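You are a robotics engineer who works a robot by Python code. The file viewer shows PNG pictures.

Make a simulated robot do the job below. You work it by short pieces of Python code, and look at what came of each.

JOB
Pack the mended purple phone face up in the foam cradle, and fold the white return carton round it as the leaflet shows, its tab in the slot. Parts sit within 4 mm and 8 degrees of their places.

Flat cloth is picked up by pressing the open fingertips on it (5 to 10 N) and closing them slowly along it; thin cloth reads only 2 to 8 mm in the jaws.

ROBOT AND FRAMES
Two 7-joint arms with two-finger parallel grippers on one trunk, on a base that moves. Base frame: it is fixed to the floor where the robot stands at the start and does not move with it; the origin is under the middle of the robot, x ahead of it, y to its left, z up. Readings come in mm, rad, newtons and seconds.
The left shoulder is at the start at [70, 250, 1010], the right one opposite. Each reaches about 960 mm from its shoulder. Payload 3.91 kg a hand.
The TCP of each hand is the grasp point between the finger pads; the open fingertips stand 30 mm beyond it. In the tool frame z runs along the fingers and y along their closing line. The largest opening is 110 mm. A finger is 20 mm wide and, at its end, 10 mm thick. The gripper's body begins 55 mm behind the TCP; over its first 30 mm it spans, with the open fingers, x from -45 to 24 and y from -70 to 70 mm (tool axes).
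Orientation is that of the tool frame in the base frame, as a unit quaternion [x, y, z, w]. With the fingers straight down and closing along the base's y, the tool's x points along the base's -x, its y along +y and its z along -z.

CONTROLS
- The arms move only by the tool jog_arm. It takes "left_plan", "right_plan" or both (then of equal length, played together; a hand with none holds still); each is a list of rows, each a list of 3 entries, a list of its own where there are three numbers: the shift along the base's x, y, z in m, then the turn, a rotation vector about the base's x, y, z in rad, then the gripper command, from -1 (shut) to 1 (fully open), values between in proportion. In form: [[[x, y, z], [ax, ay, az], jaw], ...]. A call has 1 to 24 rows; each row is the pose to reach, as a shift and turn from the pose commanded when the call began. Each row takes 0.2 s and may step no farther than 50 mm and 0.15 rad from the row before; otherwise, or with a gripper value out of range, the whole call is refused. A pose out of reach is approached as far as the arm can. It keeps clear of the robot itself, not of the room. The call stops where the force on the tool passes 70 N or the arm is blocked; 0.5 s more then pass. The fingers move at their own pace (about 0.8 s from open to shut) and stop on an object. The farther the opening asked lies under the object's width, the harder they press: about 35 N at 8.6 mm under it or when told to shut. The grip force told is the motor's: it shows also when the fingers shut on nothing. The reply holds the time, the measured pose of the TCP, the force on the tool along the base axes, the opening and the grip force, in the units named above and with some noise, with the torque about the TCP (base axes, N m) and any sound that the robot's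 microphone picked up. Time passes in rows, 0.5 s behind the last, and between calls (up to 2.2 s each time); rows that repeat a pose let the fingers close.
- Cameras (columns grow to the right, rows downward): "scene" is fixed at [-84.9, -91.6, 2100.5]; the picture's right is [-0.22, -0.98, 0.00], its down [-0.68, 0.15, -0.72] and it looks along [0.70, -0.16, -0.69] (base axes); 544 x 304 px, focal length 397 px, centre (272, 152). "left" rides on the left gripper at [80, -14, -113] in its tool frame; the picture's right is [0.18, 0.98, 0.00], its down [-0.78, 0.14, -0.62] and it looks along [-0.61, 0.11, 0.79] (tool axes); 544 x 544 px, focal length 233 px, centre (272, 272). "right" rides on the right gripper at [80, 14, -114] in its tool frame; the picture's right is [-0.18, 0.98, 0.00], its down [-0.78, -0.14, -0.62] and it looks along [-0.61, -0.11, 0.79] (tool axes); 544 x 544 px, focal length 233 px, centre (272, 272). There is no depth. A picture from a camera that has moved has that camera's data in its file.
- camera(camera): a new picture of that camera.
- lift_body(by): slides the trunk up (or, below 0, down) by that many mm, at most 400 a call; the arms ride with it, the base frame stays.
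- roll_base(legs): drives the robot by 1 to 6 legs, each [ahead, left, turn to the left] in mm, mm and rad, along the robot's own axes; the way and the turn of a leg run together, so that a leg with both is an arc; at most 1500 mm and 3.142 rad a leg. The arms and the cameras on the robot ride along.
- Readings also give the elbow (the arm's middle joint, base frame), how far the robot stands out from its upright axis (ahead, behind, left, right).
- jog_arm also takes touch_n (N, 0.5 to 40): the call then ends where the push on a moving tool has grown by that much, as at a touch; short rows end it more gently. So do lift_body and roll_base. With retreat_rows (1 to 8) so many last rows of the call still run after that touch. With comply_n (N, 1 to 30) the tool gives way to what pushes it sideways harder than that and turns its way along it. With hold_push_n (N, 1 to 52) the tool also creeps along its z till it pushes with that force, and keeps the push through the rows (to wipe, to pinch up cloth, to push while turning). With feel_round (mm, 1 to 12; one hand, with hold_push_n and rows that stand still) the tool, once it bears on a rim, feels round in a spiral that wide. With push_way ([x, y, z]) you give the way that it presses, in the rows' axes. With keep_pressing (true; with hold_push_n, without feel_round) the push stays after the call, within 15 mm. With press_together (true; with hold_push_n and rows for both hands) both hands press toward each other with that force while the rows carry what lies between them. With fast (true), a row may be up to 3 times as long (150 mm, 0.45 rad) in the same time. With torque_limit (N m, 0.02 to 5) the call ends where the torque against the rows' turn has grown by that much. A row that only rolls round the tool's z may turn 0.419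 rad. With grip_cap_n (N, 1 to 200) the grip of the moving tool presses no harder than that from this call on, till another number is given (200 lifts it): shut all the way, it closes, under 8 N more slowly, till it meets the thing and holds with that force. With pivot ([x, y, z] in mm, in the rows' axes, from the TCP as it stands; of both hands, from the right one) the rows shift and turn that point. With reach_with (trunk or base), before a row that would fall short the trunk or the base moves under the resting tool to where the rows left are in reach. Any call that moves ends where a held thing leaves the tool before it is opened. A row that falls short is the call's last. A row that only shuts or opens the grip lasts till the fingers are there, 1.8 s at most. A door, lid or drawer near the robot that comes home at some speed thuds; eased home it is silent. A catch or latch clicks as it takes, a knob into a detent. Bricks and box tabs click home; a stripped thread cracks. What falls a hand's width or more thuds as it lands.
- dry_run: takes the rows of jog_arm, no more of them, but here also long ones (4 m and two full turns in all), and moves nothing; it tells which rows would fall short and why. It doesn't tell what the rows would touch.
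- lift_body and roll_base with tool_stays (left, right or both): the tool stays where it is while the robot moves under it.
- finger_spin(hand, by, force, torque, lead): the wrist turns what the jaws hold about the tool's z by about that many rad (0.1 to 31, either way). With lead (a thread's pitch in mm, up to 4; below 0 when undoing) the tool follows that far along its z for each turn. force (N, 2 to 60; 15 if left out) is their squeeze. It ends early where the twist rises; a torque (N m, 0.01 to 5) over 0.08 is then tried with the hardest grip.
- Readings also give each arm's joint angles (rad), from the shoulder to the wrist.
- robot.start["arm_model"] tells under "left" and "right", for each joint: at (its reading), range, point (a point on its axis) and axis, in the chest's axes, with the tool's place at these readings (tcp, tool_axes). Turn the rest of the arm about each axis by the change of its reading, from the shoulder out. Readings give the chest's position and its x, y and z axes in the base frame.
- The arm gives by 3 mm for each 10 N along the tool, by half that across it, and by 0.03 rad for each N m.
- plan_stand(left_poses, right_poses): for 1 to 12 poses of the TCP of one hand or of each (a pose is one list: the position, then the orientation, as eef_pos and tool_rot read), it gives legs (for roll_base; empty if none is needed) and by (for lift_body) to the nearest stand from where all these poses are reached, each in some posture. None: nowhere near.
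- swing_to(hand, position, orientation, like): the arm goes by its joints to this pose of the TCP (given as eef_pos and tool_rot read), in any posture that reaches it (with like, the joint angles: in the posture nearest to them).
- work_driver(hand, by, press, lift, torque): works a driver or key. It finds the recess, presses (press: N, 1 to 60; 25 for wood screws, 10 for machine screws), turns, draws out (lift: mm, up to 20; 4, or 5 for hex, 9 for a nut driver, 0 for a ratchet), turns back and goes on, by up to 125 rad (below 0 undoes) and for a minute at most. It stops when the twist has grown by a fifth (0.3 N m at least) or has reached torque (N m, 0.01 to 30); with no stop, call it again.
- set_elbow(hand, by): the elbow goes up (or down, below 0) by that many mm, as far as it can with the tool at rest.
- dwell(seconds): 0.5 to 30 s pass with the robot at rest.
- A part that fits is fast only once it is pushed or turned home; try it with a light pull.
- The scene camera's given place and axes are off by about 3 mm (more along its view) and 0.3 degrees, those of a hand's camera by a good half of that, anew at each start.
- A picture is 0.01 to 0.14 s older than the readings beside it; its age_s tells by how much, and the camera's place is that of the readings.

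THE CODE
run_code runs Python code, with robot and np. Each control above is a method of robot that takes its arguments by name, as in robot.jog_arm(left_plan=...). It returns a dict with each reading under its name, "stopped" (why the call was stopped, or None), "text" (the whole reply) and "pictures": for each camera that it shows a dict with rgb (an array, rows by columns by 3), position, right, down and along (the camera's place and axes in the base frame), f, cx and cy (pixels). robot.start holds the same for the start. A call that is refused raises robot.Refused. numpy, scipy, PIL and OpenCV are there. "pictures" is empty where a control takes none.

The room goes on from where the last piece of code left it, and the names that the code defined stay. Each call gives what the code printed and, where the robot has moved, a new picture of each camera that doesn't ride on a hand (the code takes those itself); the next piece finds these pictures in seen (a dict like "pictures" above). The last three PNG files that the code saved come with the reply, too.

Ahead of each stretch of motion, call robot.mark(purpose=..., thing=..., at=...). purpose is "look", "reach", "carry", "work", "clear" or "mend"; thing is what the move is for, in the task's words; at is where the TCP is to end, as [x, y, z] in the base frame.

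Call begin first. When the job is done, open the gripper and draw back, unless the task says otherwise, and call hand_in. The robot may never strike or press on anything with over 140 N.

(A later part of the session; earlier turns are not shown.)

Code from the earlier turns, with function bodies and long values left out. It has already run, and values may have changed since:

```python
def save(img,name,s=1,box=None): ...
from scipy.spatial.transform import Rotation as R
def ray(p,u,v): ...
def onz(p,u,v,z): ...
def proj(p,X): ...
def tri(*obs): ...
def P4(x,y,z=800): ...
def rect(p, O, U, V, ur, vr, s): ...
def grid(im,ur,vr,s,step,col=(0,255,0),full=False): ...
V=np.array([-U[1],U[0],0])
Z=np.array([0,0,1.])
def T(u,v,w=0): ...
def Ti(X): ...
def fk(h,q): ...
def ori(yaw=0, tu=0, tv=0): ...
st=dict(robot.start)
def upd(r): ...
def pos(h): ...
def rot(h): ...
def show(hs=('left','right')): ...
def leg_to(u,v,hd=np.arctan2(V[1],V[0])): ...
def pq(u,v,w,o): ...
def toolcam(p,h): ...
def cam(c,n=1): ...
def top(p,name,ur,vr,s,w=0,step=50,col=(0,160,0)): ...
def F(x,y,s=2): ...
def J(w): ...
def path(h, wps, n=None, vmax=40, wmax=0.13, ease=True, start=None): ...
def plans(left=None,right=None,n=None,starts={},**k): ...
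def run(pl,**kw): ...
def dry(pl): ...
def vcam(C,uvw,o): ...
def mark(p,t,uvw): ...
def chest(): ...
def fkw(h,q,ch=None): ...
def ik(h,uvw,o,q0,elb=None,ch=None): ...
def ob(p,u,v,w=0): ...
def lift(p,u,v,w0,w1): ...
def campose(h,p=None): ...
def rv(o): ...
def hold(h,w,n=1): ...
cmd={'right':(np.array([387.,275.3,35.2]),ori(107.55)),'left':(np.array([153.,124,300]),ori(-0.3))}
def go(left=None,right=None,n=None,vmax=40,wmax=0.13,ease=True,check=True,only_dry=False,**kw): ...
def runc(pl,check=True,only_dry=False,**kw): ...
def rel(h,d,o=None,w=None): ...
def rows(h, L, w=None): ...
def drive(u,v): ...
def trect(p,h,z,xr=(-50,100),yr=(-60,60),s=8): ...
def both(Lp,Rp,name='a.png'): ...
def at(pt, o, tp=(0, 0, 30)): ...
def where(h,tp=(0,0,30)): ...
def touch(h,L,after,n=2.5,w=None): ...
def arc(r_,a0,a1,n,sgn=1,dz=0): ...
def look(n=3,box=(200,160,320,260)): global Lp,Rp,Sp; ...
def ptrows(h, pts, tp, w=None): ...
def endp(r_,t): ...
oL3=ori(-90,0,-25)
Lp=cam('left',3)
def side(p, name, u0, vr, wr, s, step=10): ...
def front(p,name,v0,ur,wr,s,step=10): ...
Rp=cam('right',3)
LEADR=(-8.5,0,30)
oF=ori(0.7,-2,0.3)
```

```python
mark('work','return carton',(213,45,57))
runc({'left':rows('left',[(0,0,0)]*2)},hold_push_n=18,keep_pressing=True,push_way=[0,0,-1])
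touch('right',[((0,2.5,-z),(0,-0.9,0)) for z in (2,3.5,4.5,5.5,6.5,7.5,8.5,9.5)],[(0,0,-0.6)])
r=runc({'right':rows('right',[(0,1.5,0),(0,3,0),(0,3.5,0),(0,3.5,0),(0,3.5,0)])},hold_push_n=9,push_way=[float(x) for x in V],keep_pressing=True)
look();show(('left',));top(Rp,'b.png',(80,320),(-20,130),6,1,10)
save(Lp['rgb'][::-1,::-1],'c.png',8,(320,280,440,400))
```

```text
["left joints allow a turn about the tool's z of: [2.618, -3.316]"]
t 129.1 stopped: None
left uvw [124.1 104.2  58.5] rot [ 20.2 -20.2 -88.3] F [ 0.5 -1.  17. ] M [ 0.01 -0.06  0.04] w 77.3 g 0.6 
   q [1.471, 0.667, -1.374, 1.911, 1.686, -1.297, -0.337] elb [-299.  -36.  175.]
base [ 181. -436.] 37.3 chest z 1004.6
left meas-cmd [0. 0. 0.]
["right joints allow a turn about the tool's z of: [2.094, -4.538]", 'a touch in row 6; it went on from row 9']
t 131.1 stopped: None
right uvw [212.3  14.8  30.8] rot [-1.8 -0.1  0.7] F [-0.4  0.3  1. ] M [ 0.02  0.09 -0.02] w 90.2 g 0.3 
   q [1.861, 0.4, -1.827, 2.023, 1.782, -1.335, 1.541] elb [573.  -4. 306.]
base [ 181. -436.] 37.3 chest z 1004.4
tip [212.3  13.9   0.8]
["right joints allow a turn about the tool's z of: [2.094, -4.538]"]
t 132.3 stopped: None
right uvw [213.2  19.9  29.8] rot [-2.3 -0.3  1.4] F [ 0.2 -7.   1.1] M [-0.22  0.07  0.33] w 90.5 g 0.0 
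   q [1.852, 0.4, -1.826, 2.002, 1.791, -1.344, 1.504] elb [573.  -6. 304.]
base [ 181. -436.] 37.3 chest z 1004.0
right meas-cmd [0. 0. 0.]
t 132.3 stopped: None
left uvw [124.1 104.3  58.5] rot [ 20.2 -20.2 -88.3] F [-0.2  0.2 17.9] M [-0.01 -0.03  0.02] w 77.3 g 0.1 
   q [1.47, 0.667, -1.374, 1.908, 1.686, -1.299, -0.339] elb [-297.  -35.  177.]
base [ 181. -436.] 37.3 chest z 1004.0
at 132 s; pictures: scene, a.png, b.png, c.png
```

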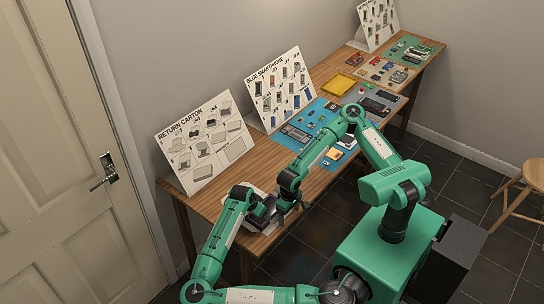

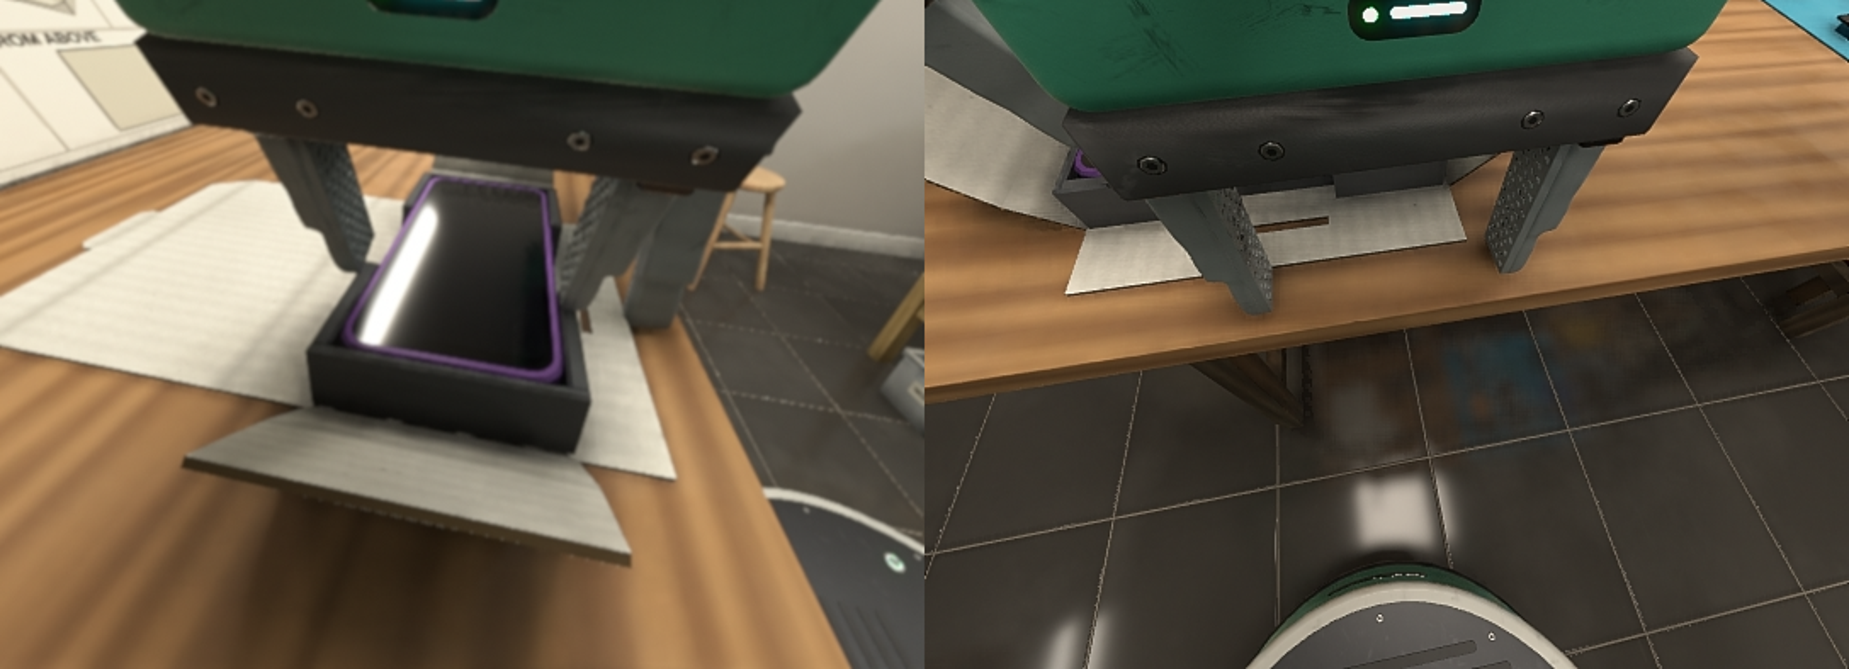

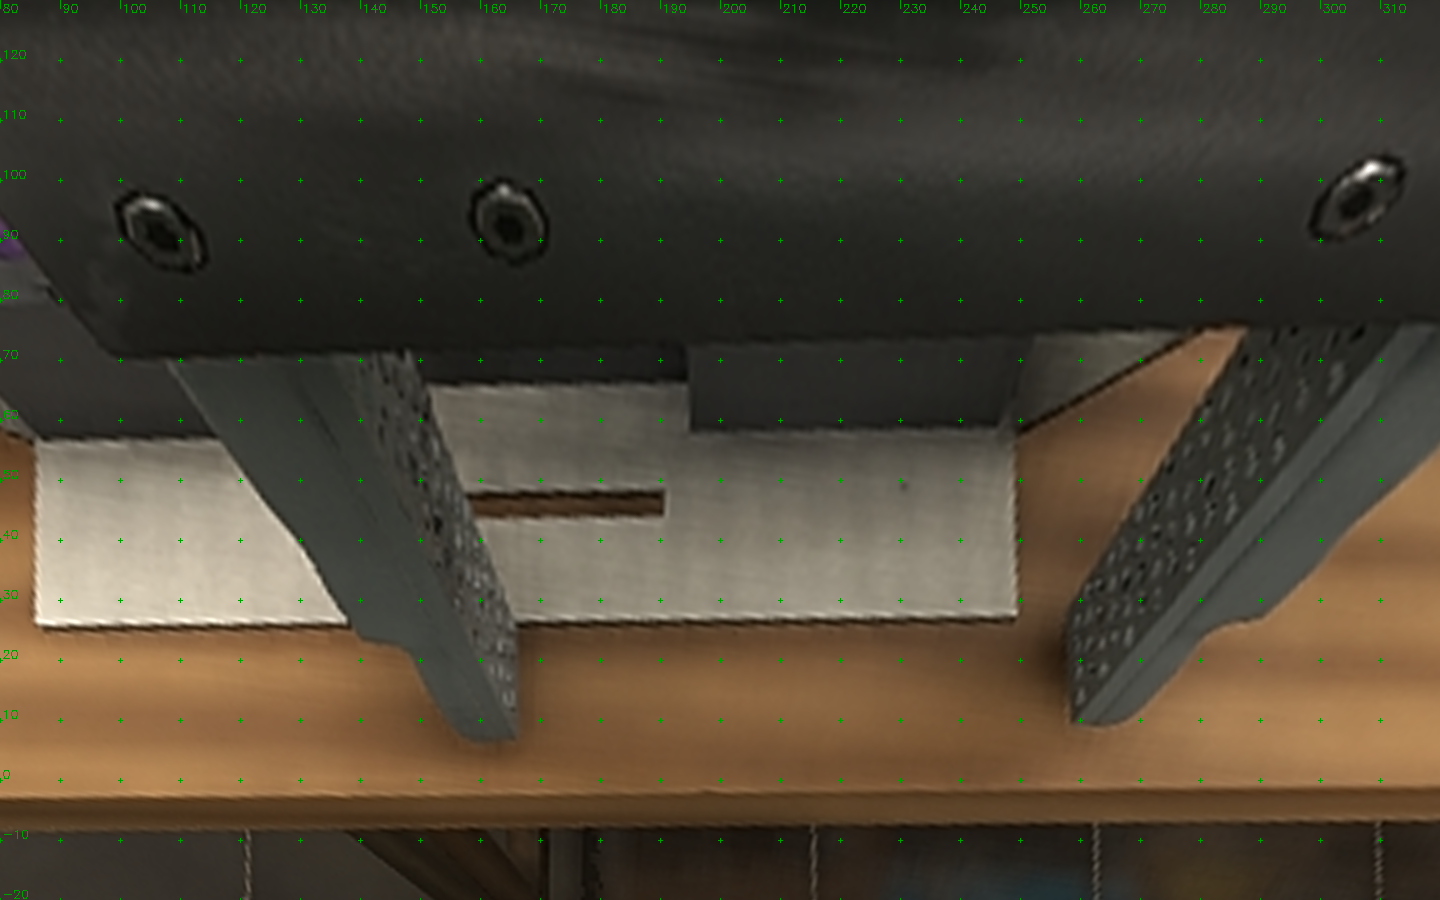

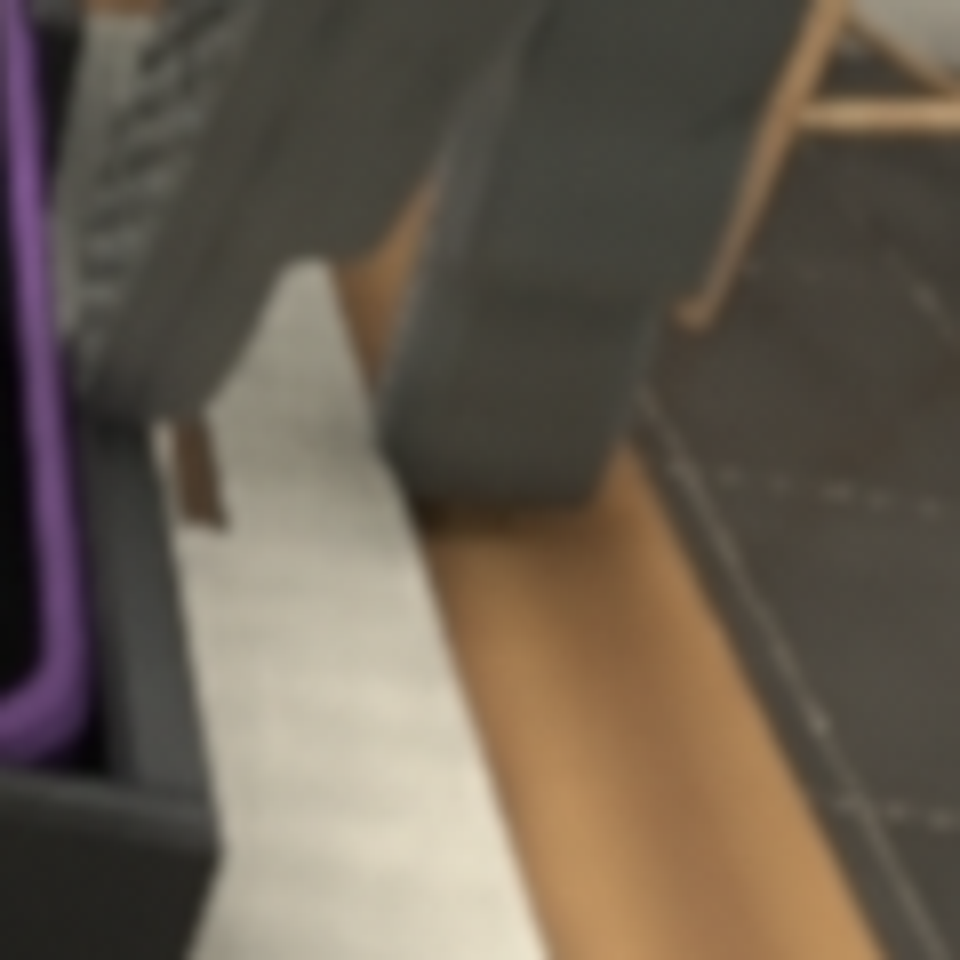

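```python
def arcv(r_,a0,a1,n,sgn=1,dz=0): return [(0,a[0],a[2]) for a in arc(r_,a0,a1,n,sgn,dz)]
def wayv(deg,sgn=1): return [float(x) for x in sgn*V*np.cos(np.radians(deg))-Z*np.sin(np.radians(deg))]
p_f0=where('right',(-8.5,48,30))
r=runc({'right':rows('right',arcv(29.3,0,36,8,1,0.2))},hold_push_n=10,push_way=wayv(0),keep_pressing=True)
look();show(('left',));print(p_f0,where('right',(-8.5,48,30)))
save(Lp['rgb'][::-1,::-1],'c.png',6,(300,280,460,460))
```

```text
["right joints allow a turn about the tool's z of: [2.094, -4.363]"]
t 134.4 stopped: None
right uvw [213.1  37.4  46.8] rot [-1.8 -0.3  0.6] F [ 0.1 -0.2 -0.1] M [ 0.03  0.   -0.04] w 90.5 g 0.2 
   q [1.869, 0.401, -1.805, 1.955, 1.815, -1.375, 1.475] elb [573.  -9. 311.]
base [ 181. -436.] 37.3 chest z 1003.8
right meas-cmd [0. 0. 0.]
t 134.4 stopped: None
left uvw [125.2 104.5  58. ] rot [ 20.4 -20.3 -88. ] F [ 1.3  1.3 16.7] M [ 0.05 -0.09  0.12] w 77.3 g 0.7 
   q [1.471, 0.668, -1.372, 1.913, 1.684, -1.297, -0.333] elb [-297.  -37.  172.]
base [ 181. -436.] 37.3 chest z 1003.8
[165.165  26.041  -0.748] [165.164  44.433  16.263]
at 134 s; pictures: scene, a.png, c.png
```

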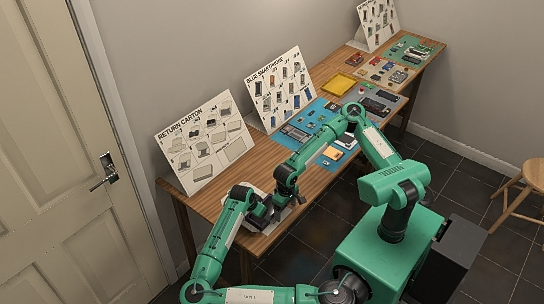

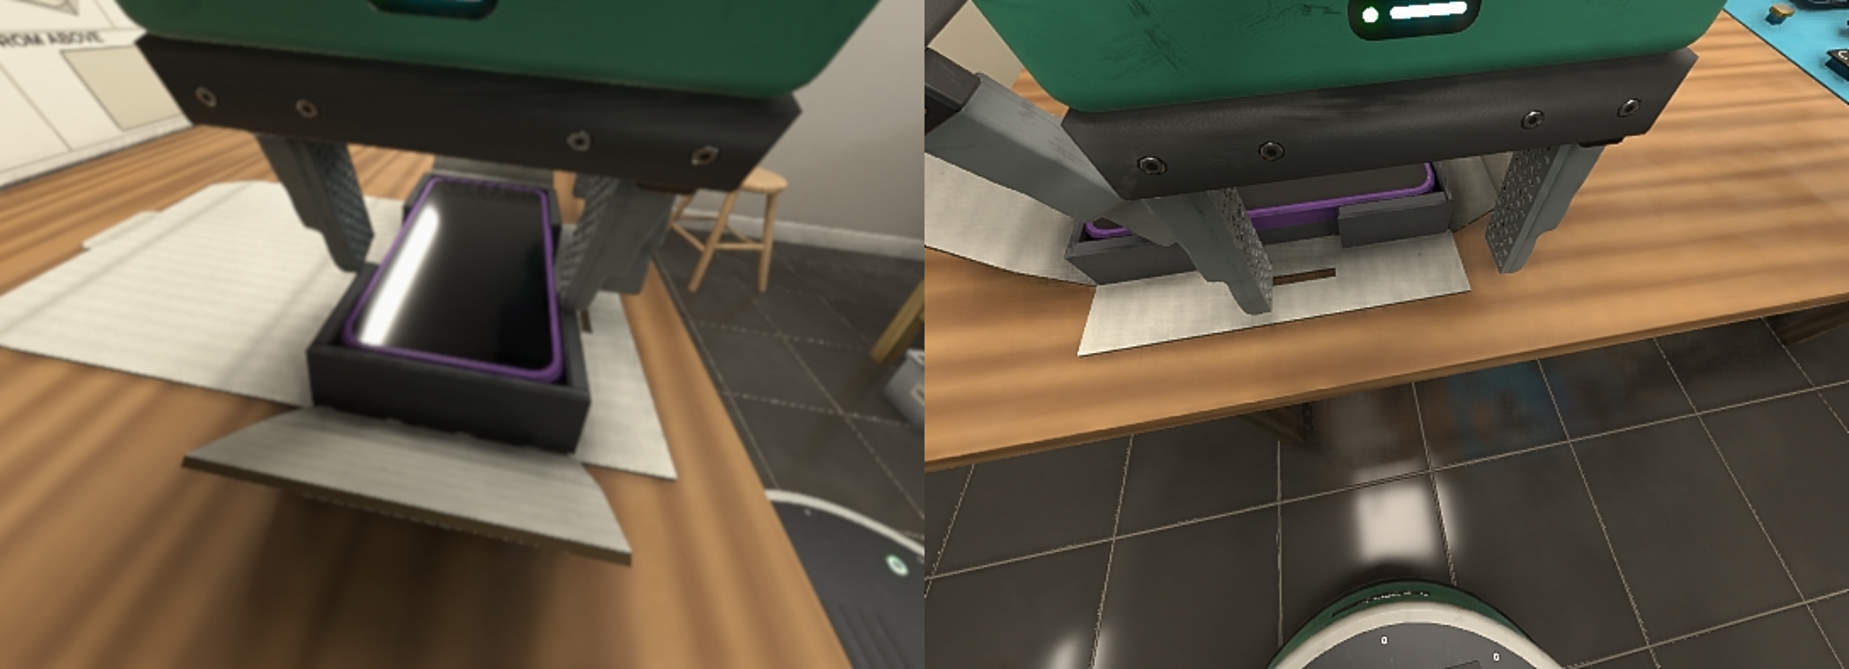

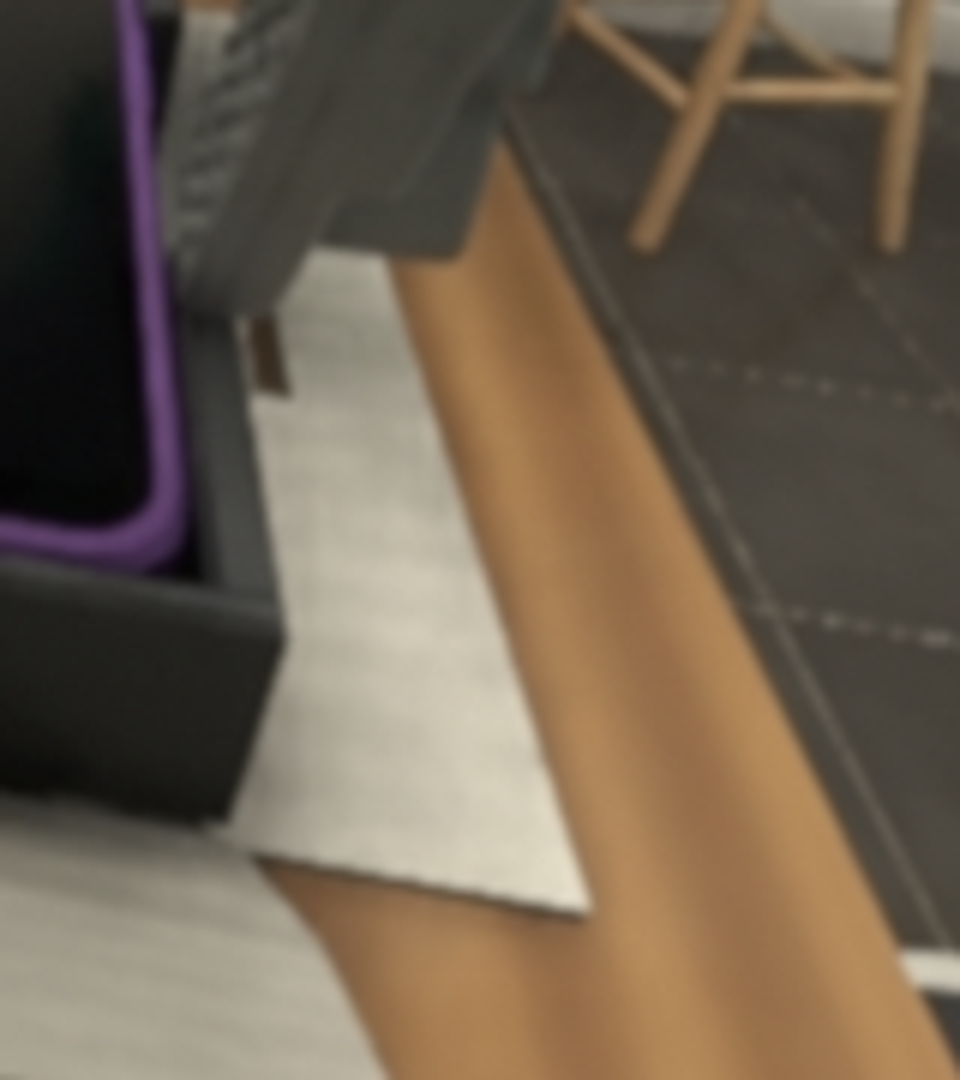

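```python
mark('mend','return carton',(213,4,32))
touch('right',[(0,5,-z) for z in (6,11,13,14,15,16,17,18,19)],[(0,0,-1.5)])
La=cam('left',3);top(La,'a.png',(40,260),(-20,190),5,1.5,10)
r=runc({'right':rows('right',[(0,0,0),(0,0,0),(0,-2,0),(0,-5,0)]),'left':rows('left',[(0,0,1),(0,0,1),(0,-2,1),(0,-5,1)])},hold_push_n=6,push_way=[0,0,-1],keep_pressing=True)
Lp=cam('left',3);Rp=cam('right',3);top(Lp,'b.png',(40,260),(-20,190),5,1.5,10);top(Rp,'c.png',(80,320),(-20,130),6,1,10)
```

```text
["right joints allow a turn about the tool's z of: [1.571, -4.363]", 'a touch in row 7; it went on from row 10']
t 136.7 stopped: None
right uvw [213.7  41.7  32.9] rot [-1.8 -0.2  0.8] F [ 0.8 -0.8  3.7] M [ 0.01  0.13 -0.01] w 90.4 g 0.0 
   q [1.845, 0.398, -1.819, 1.946, 1.787, -1.36, 1.468] elb [570.  -4. 302.]
base [ 181. -436.] 37.3 chest z 1003.9
tip [213.9  40.7   2.9]
["left joints allow a turn about the tool's z of: [2.618, -3.316]", "right joints allow a turn about the tool's z of: [1.571, -4.363]"]
t 137.9 stopped: None
right uvw [211.7  39.4  32.5] rot [-1.5  0.2  0.5] F [1.  3.2 5. ] M [ 0.15  0.21 -0.16] w 90.5 g 0.0 
   q [1.845, 0.403, -1.817, 1.963, 1.78, -1.351, 1.487] elb [574.  -4. 304.]
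left uvw [124.7 100.6  58.2] rot [ 20.2 -20.1 -88.1] F [-0.1  2.6  6.6] M [0.11 0.   0.01] w 77.5 g 0.1 
   q [1.473, 0.67, -1.372, 1.925, 1.682, -1.3, -0.323] elb [-300.  -36.  176.]
base [ 181. -436.] 37.3 chest z 1003.5
right meas-cmd [0. 0. 0.]
left meas-cmd [0. 0. 0.]
at 138 s; pictures: scene, a.png, b.png, c.png
```

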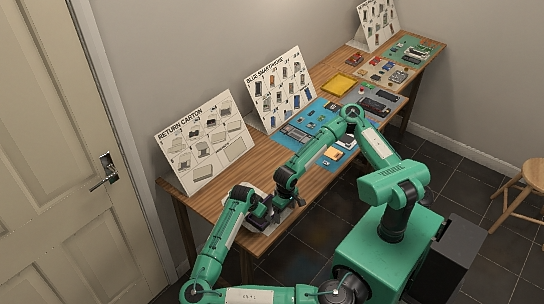

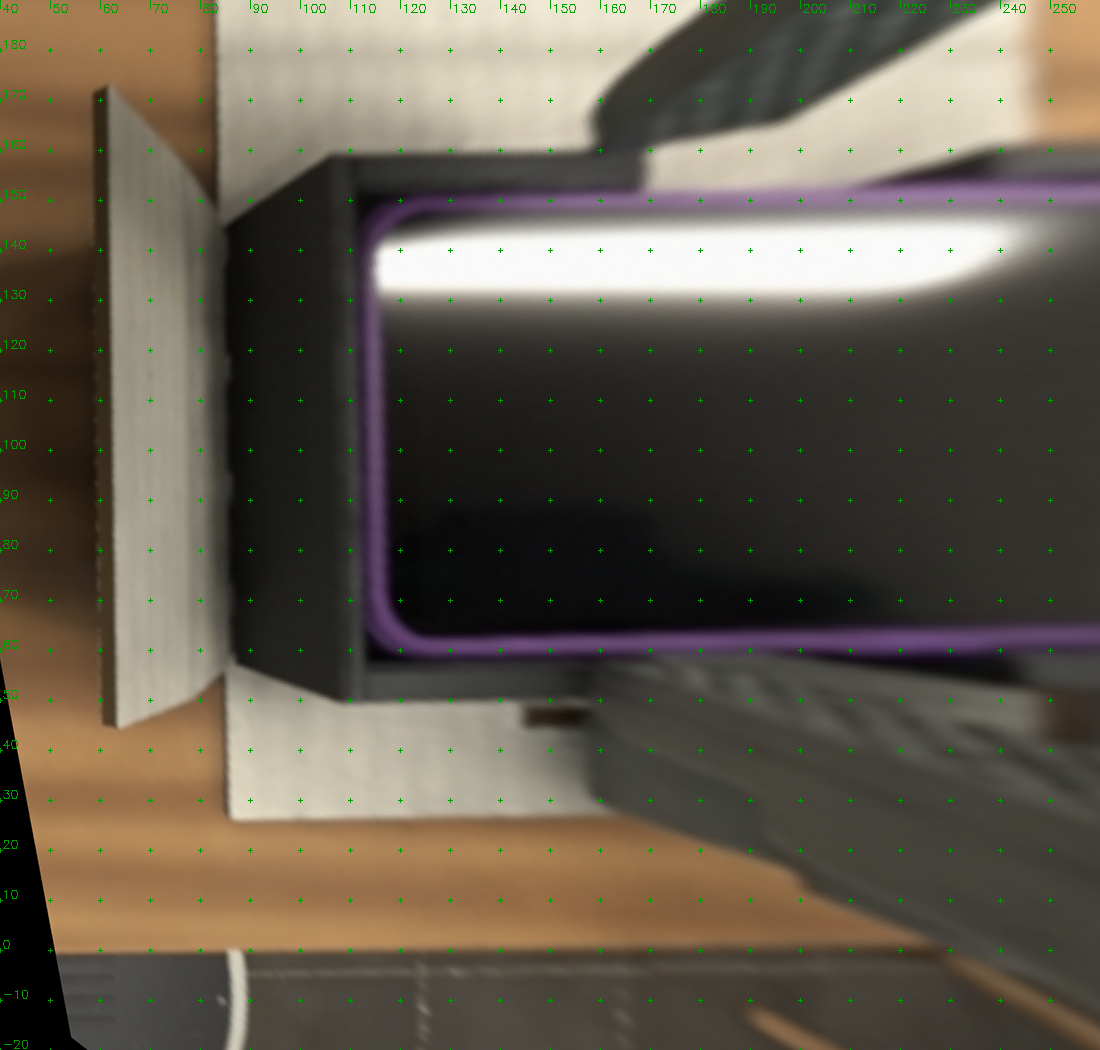

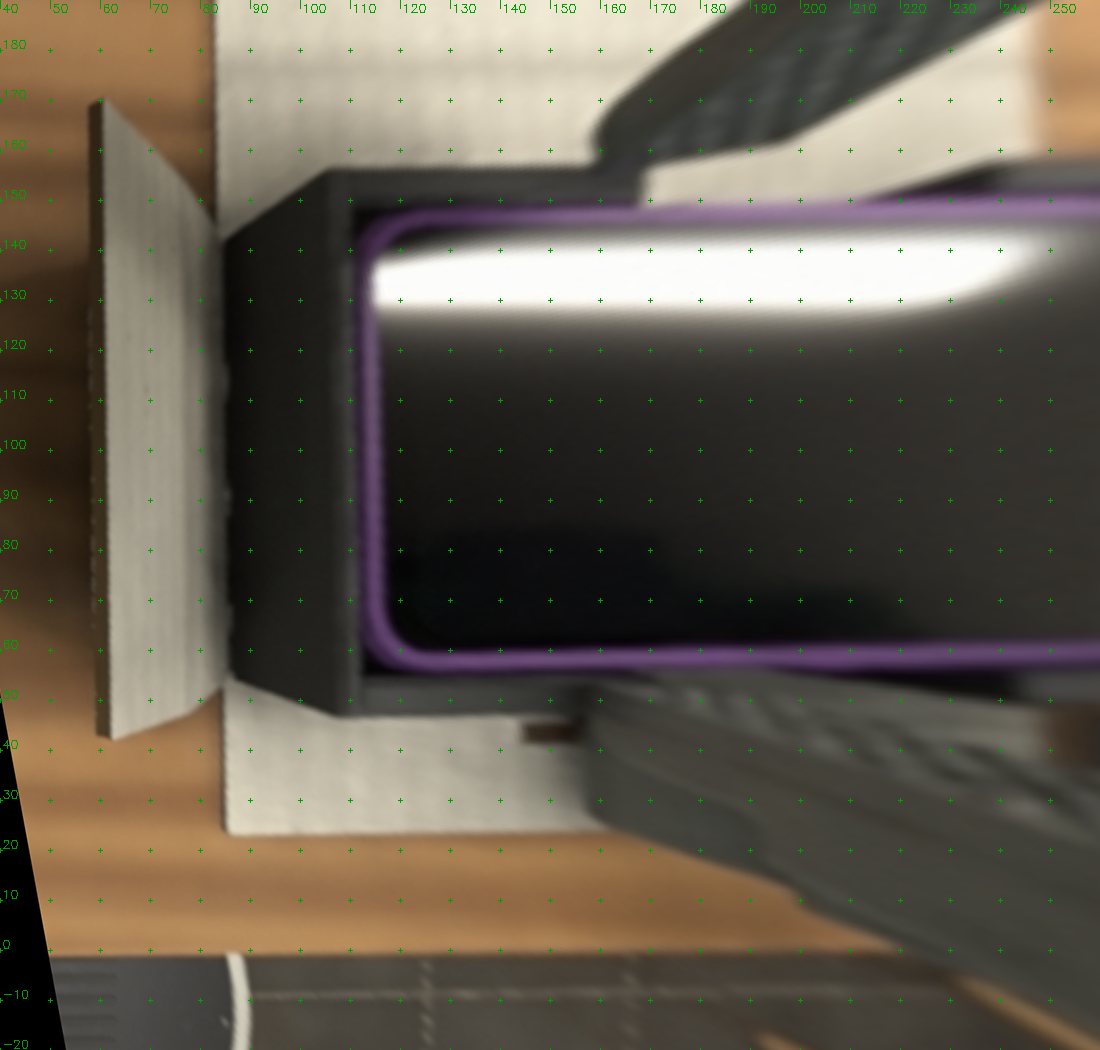

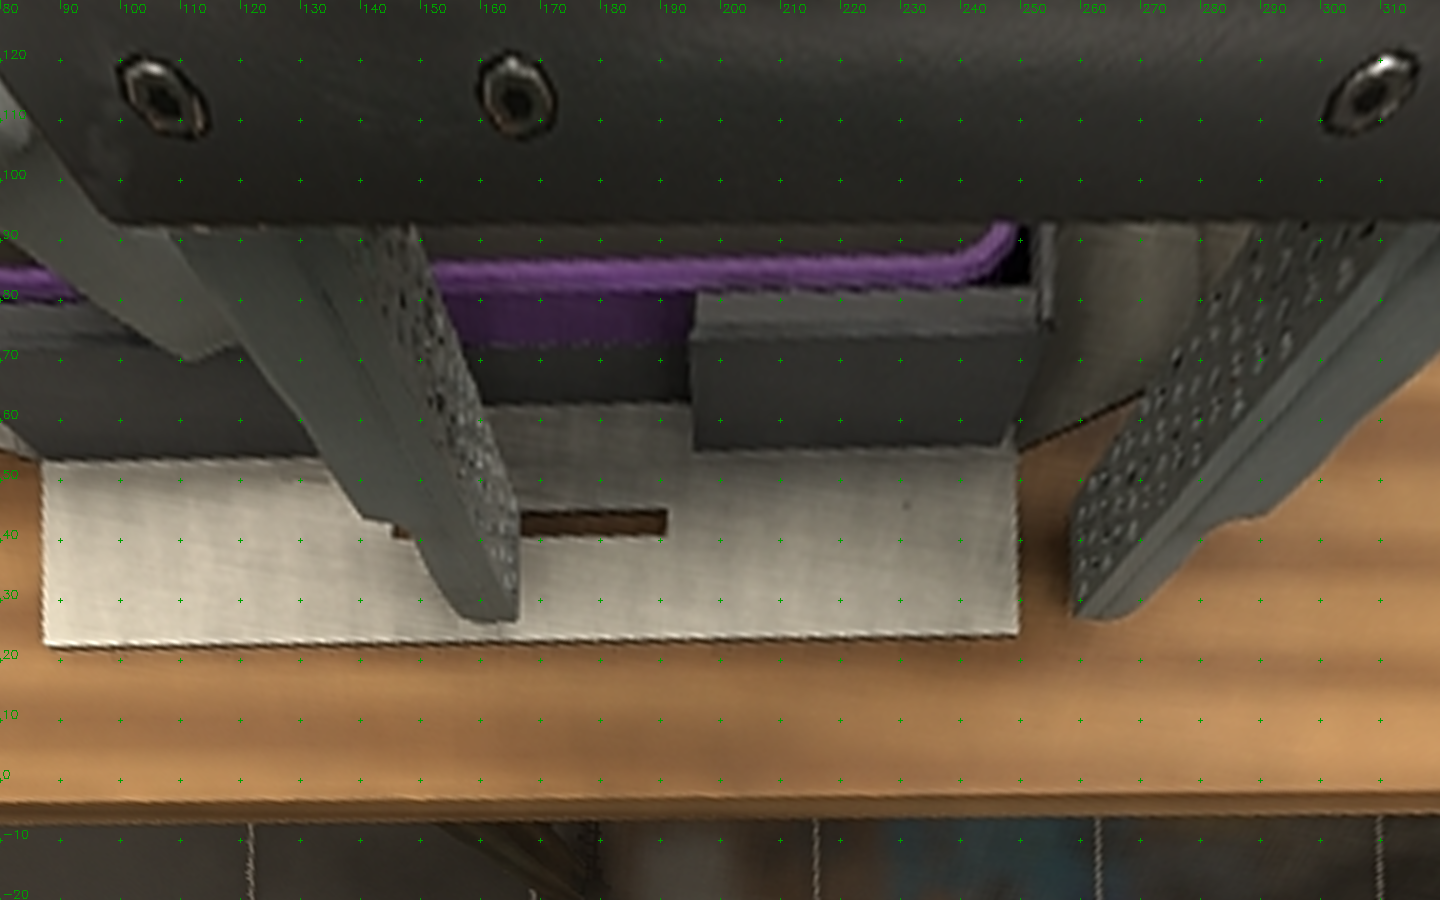

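```python
D=[(0,-y,0) for y in (3,9,16,23,30,36,39,39)]
r=runc({'right':rows('right',D),'left':rows('left',D)},hold_push_n=5,push_way=[0,0,-1],keep_pressing=True)
look();top(Lp,'b.png',(40,260),(-50,160),5,1.5,10);top(Rp,'c.png',(80,320),(-50,100),6,1,10)
```

```text
["left joints allow a turn about the tool's z of: [2.618, -3.142]", "right joints allow a turn about the tool's z of: [2.094, -4.538]"]
t 139.8 stopped: None
right uvw [213.4  -1.3  32.1] rot [-1.7 -0.   0.6] F [0.9 1.5 5. ] M [ 0.09  0.22 -0.07] w 90.5 g 0.1 
   q [1.854, 0.408, -1.806, 2.07, 1.772, -1.342, 1.59] elb [575.  -6. 304.]
left uvw [123.5  60.7  59.3] rot [ 20.  -20.  -88.1] F [0.4 3.1 4.2] M [ 0.13 -0.05  0.03] w 77.5 g 0.6 
   q [1.468, 0.702, -1.367, 2.049, 1.66, -1.295, -0.23] elb [-310.  -45.  176.]
base [ 181. -436.] 37.3 chest z 1003.5
right meas-cmd [0. 0. 0.]
left meas-cmd [0. 0. 0.]
at 140 s; pictures: scene, a.png, b.png, c.png
```

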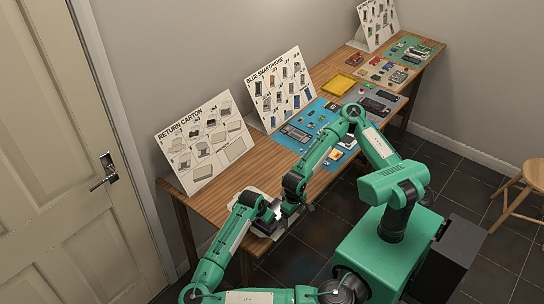

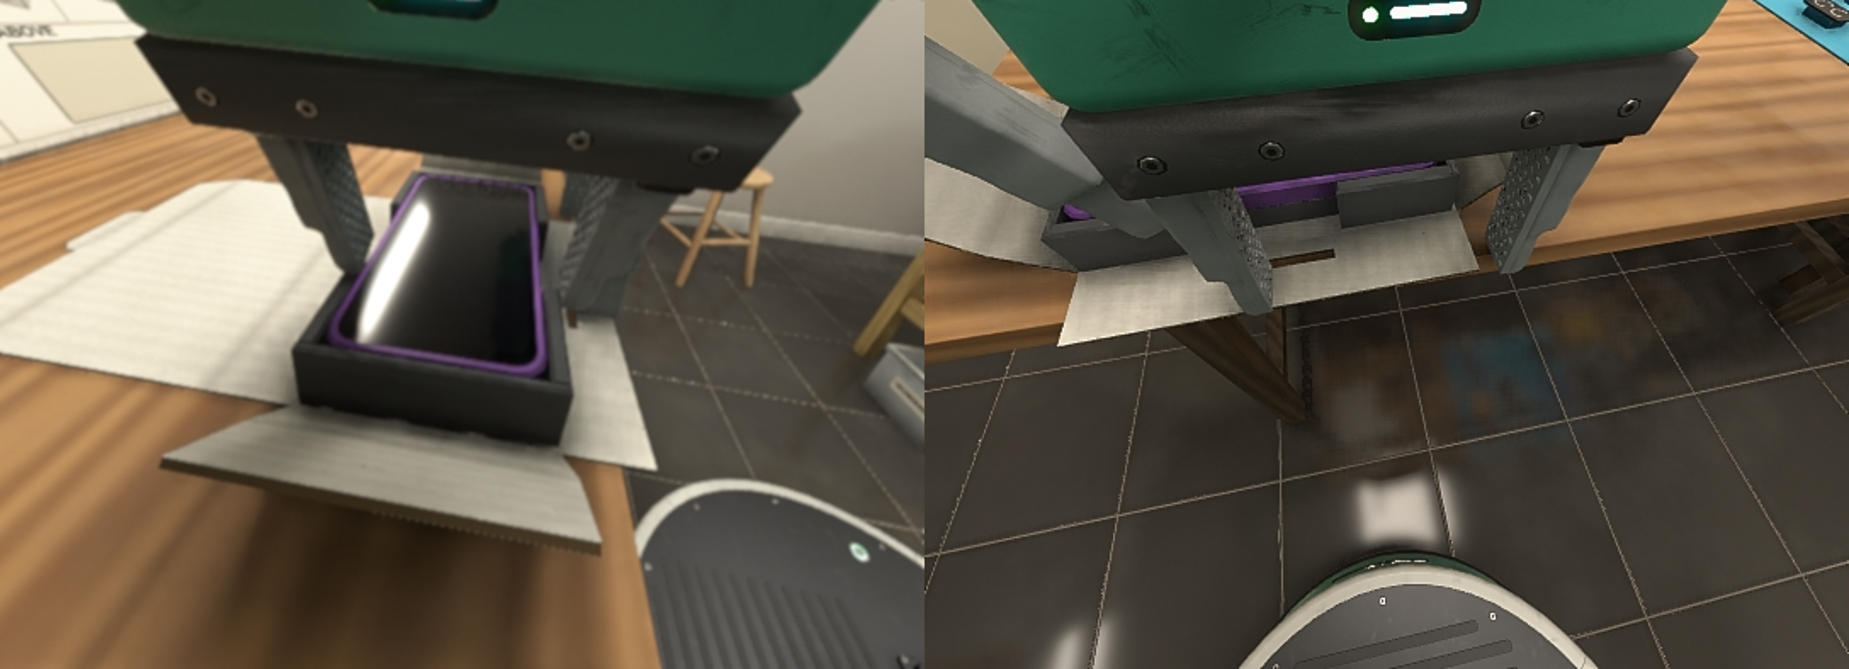

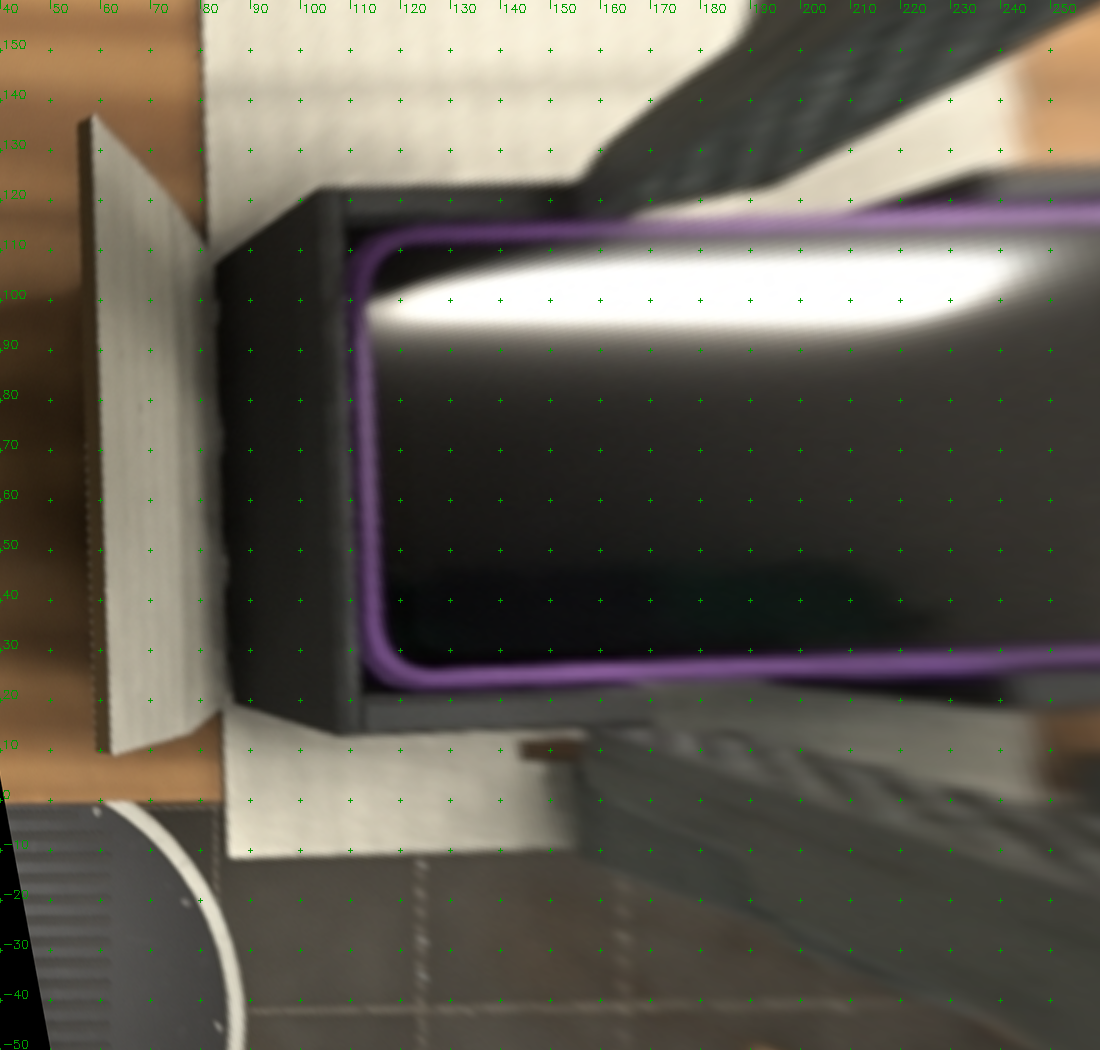

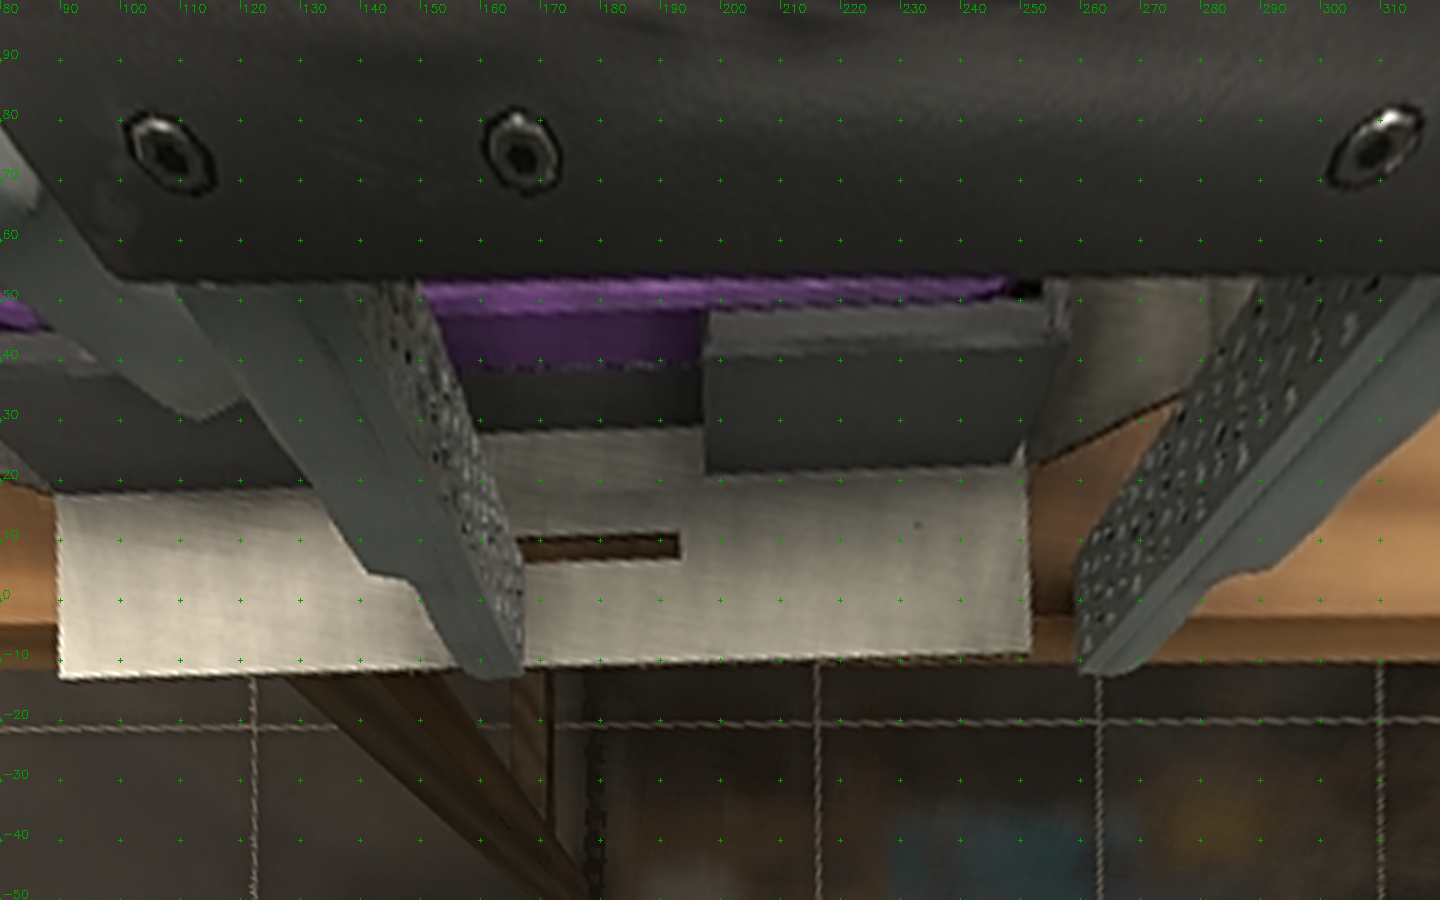

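```python
oF=R.from_rotvec(Z*np.radians(1.6))*ori(0,40)
mark('reach','return carton',at((180,-6.5,-9),oF,LEADR))
cmd['left']=(np.array([123.8,60.5,58.]),oL3);cmd['right']=(np.array([213.2,-1.5,30.8]),ori(0.6,-1.8,-0.3))
go(right=[(np.array([211,-6,38.]),None,88),(at((190,-21,6),ori(1,28),LEADR),ori(1,28),66),(at((180,-15,-8),oF,LEADR),oF,60)],
   left=[((123.8,61,63),None,72),((123.8,64.8,63),ori(-88.6,0,-25),66),((123.8,65,60.5),None,66)],vmax=14,wmax=0.11)
runc({'left':rows('left',[(0,0,-2)]*3)},hold_push_n=18,keep_pressing=True,push_way=[0,0,-1])
look();show(('right',));print(where('right',LEADR));top(Lp,'b.png',(40,260),(-50,160),5,26,10)
```

```text
["left joints allow a turn about the tool's z of: [2.793, -3.142]", "right joints allow a turn about the tool's z of: [1.047, -2.793]"]
t 142.7 stopped: None
left uvw [124.   64.9  60.2] rot [ 19.1 -20.2 -86.6] F [-0.6  0.4 -0.4] M [0.   0.   0.01] w 65.5 g 0.0 
   q [1.47, 0.695, -1.367, 2.033, 1.665, -1.302, -0.209] elb [-308.  -43.  178.]
right uvw [182.7 -42.8   7.1] rot [39.7  0.5  1.6] F [ 0.  -0.1 -1. ] M [-0.01 -0.03  0.02] w 59.5 g 0.0 
   q [1.944, 0.093, -1.993, 2.391, 1.009, -1.506, 2.358] elb [452.   4. 344.]
base [ 181. -436.] 37.3 chest z 1003.9
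left meas-cmd [ 0.2 -0.1 -0.3]
right meas-cmd [ 2.  -2.  -2.4]
["left joints allow a turn about the tool's z of: [2.793, -3.142]"]
t 143.5 stopped: None
left uvw [124.   62.9  58.9] rot [ 20.1 -19.7 -86.9] F [ 0.5 -2.9 19.7] M [ 0.28 -0.04  0.01] w 65.1 g 0.1 
   q [1.463, 0.698, -1.367, 2.039, 1.649, -1.292, -0.213] elb [-313.  -47.  173.]
base [ 181. -436.] 37.3 chest z 1003.8
left meas-cmd [0. 0. 0.]
t 143.5 stopped: None
right uvw [182.9 -43.4   7.3] rot [39.7  0.5  1.6] F [-0.2  0.8 -0.5] M [0.   0.   0.02] w 59.5 g 0.1 
   q [1.943, 0.093, -1.995, 2.389, 1.007, -1.504, 2.354] elb [453.   6. 342.]
base [ 181. -436.] 37.3 chest z 1003.8
[182.156 -17.676 -10.342]
at 144 s; pictures: scene, a.png, c.png, b.png
```

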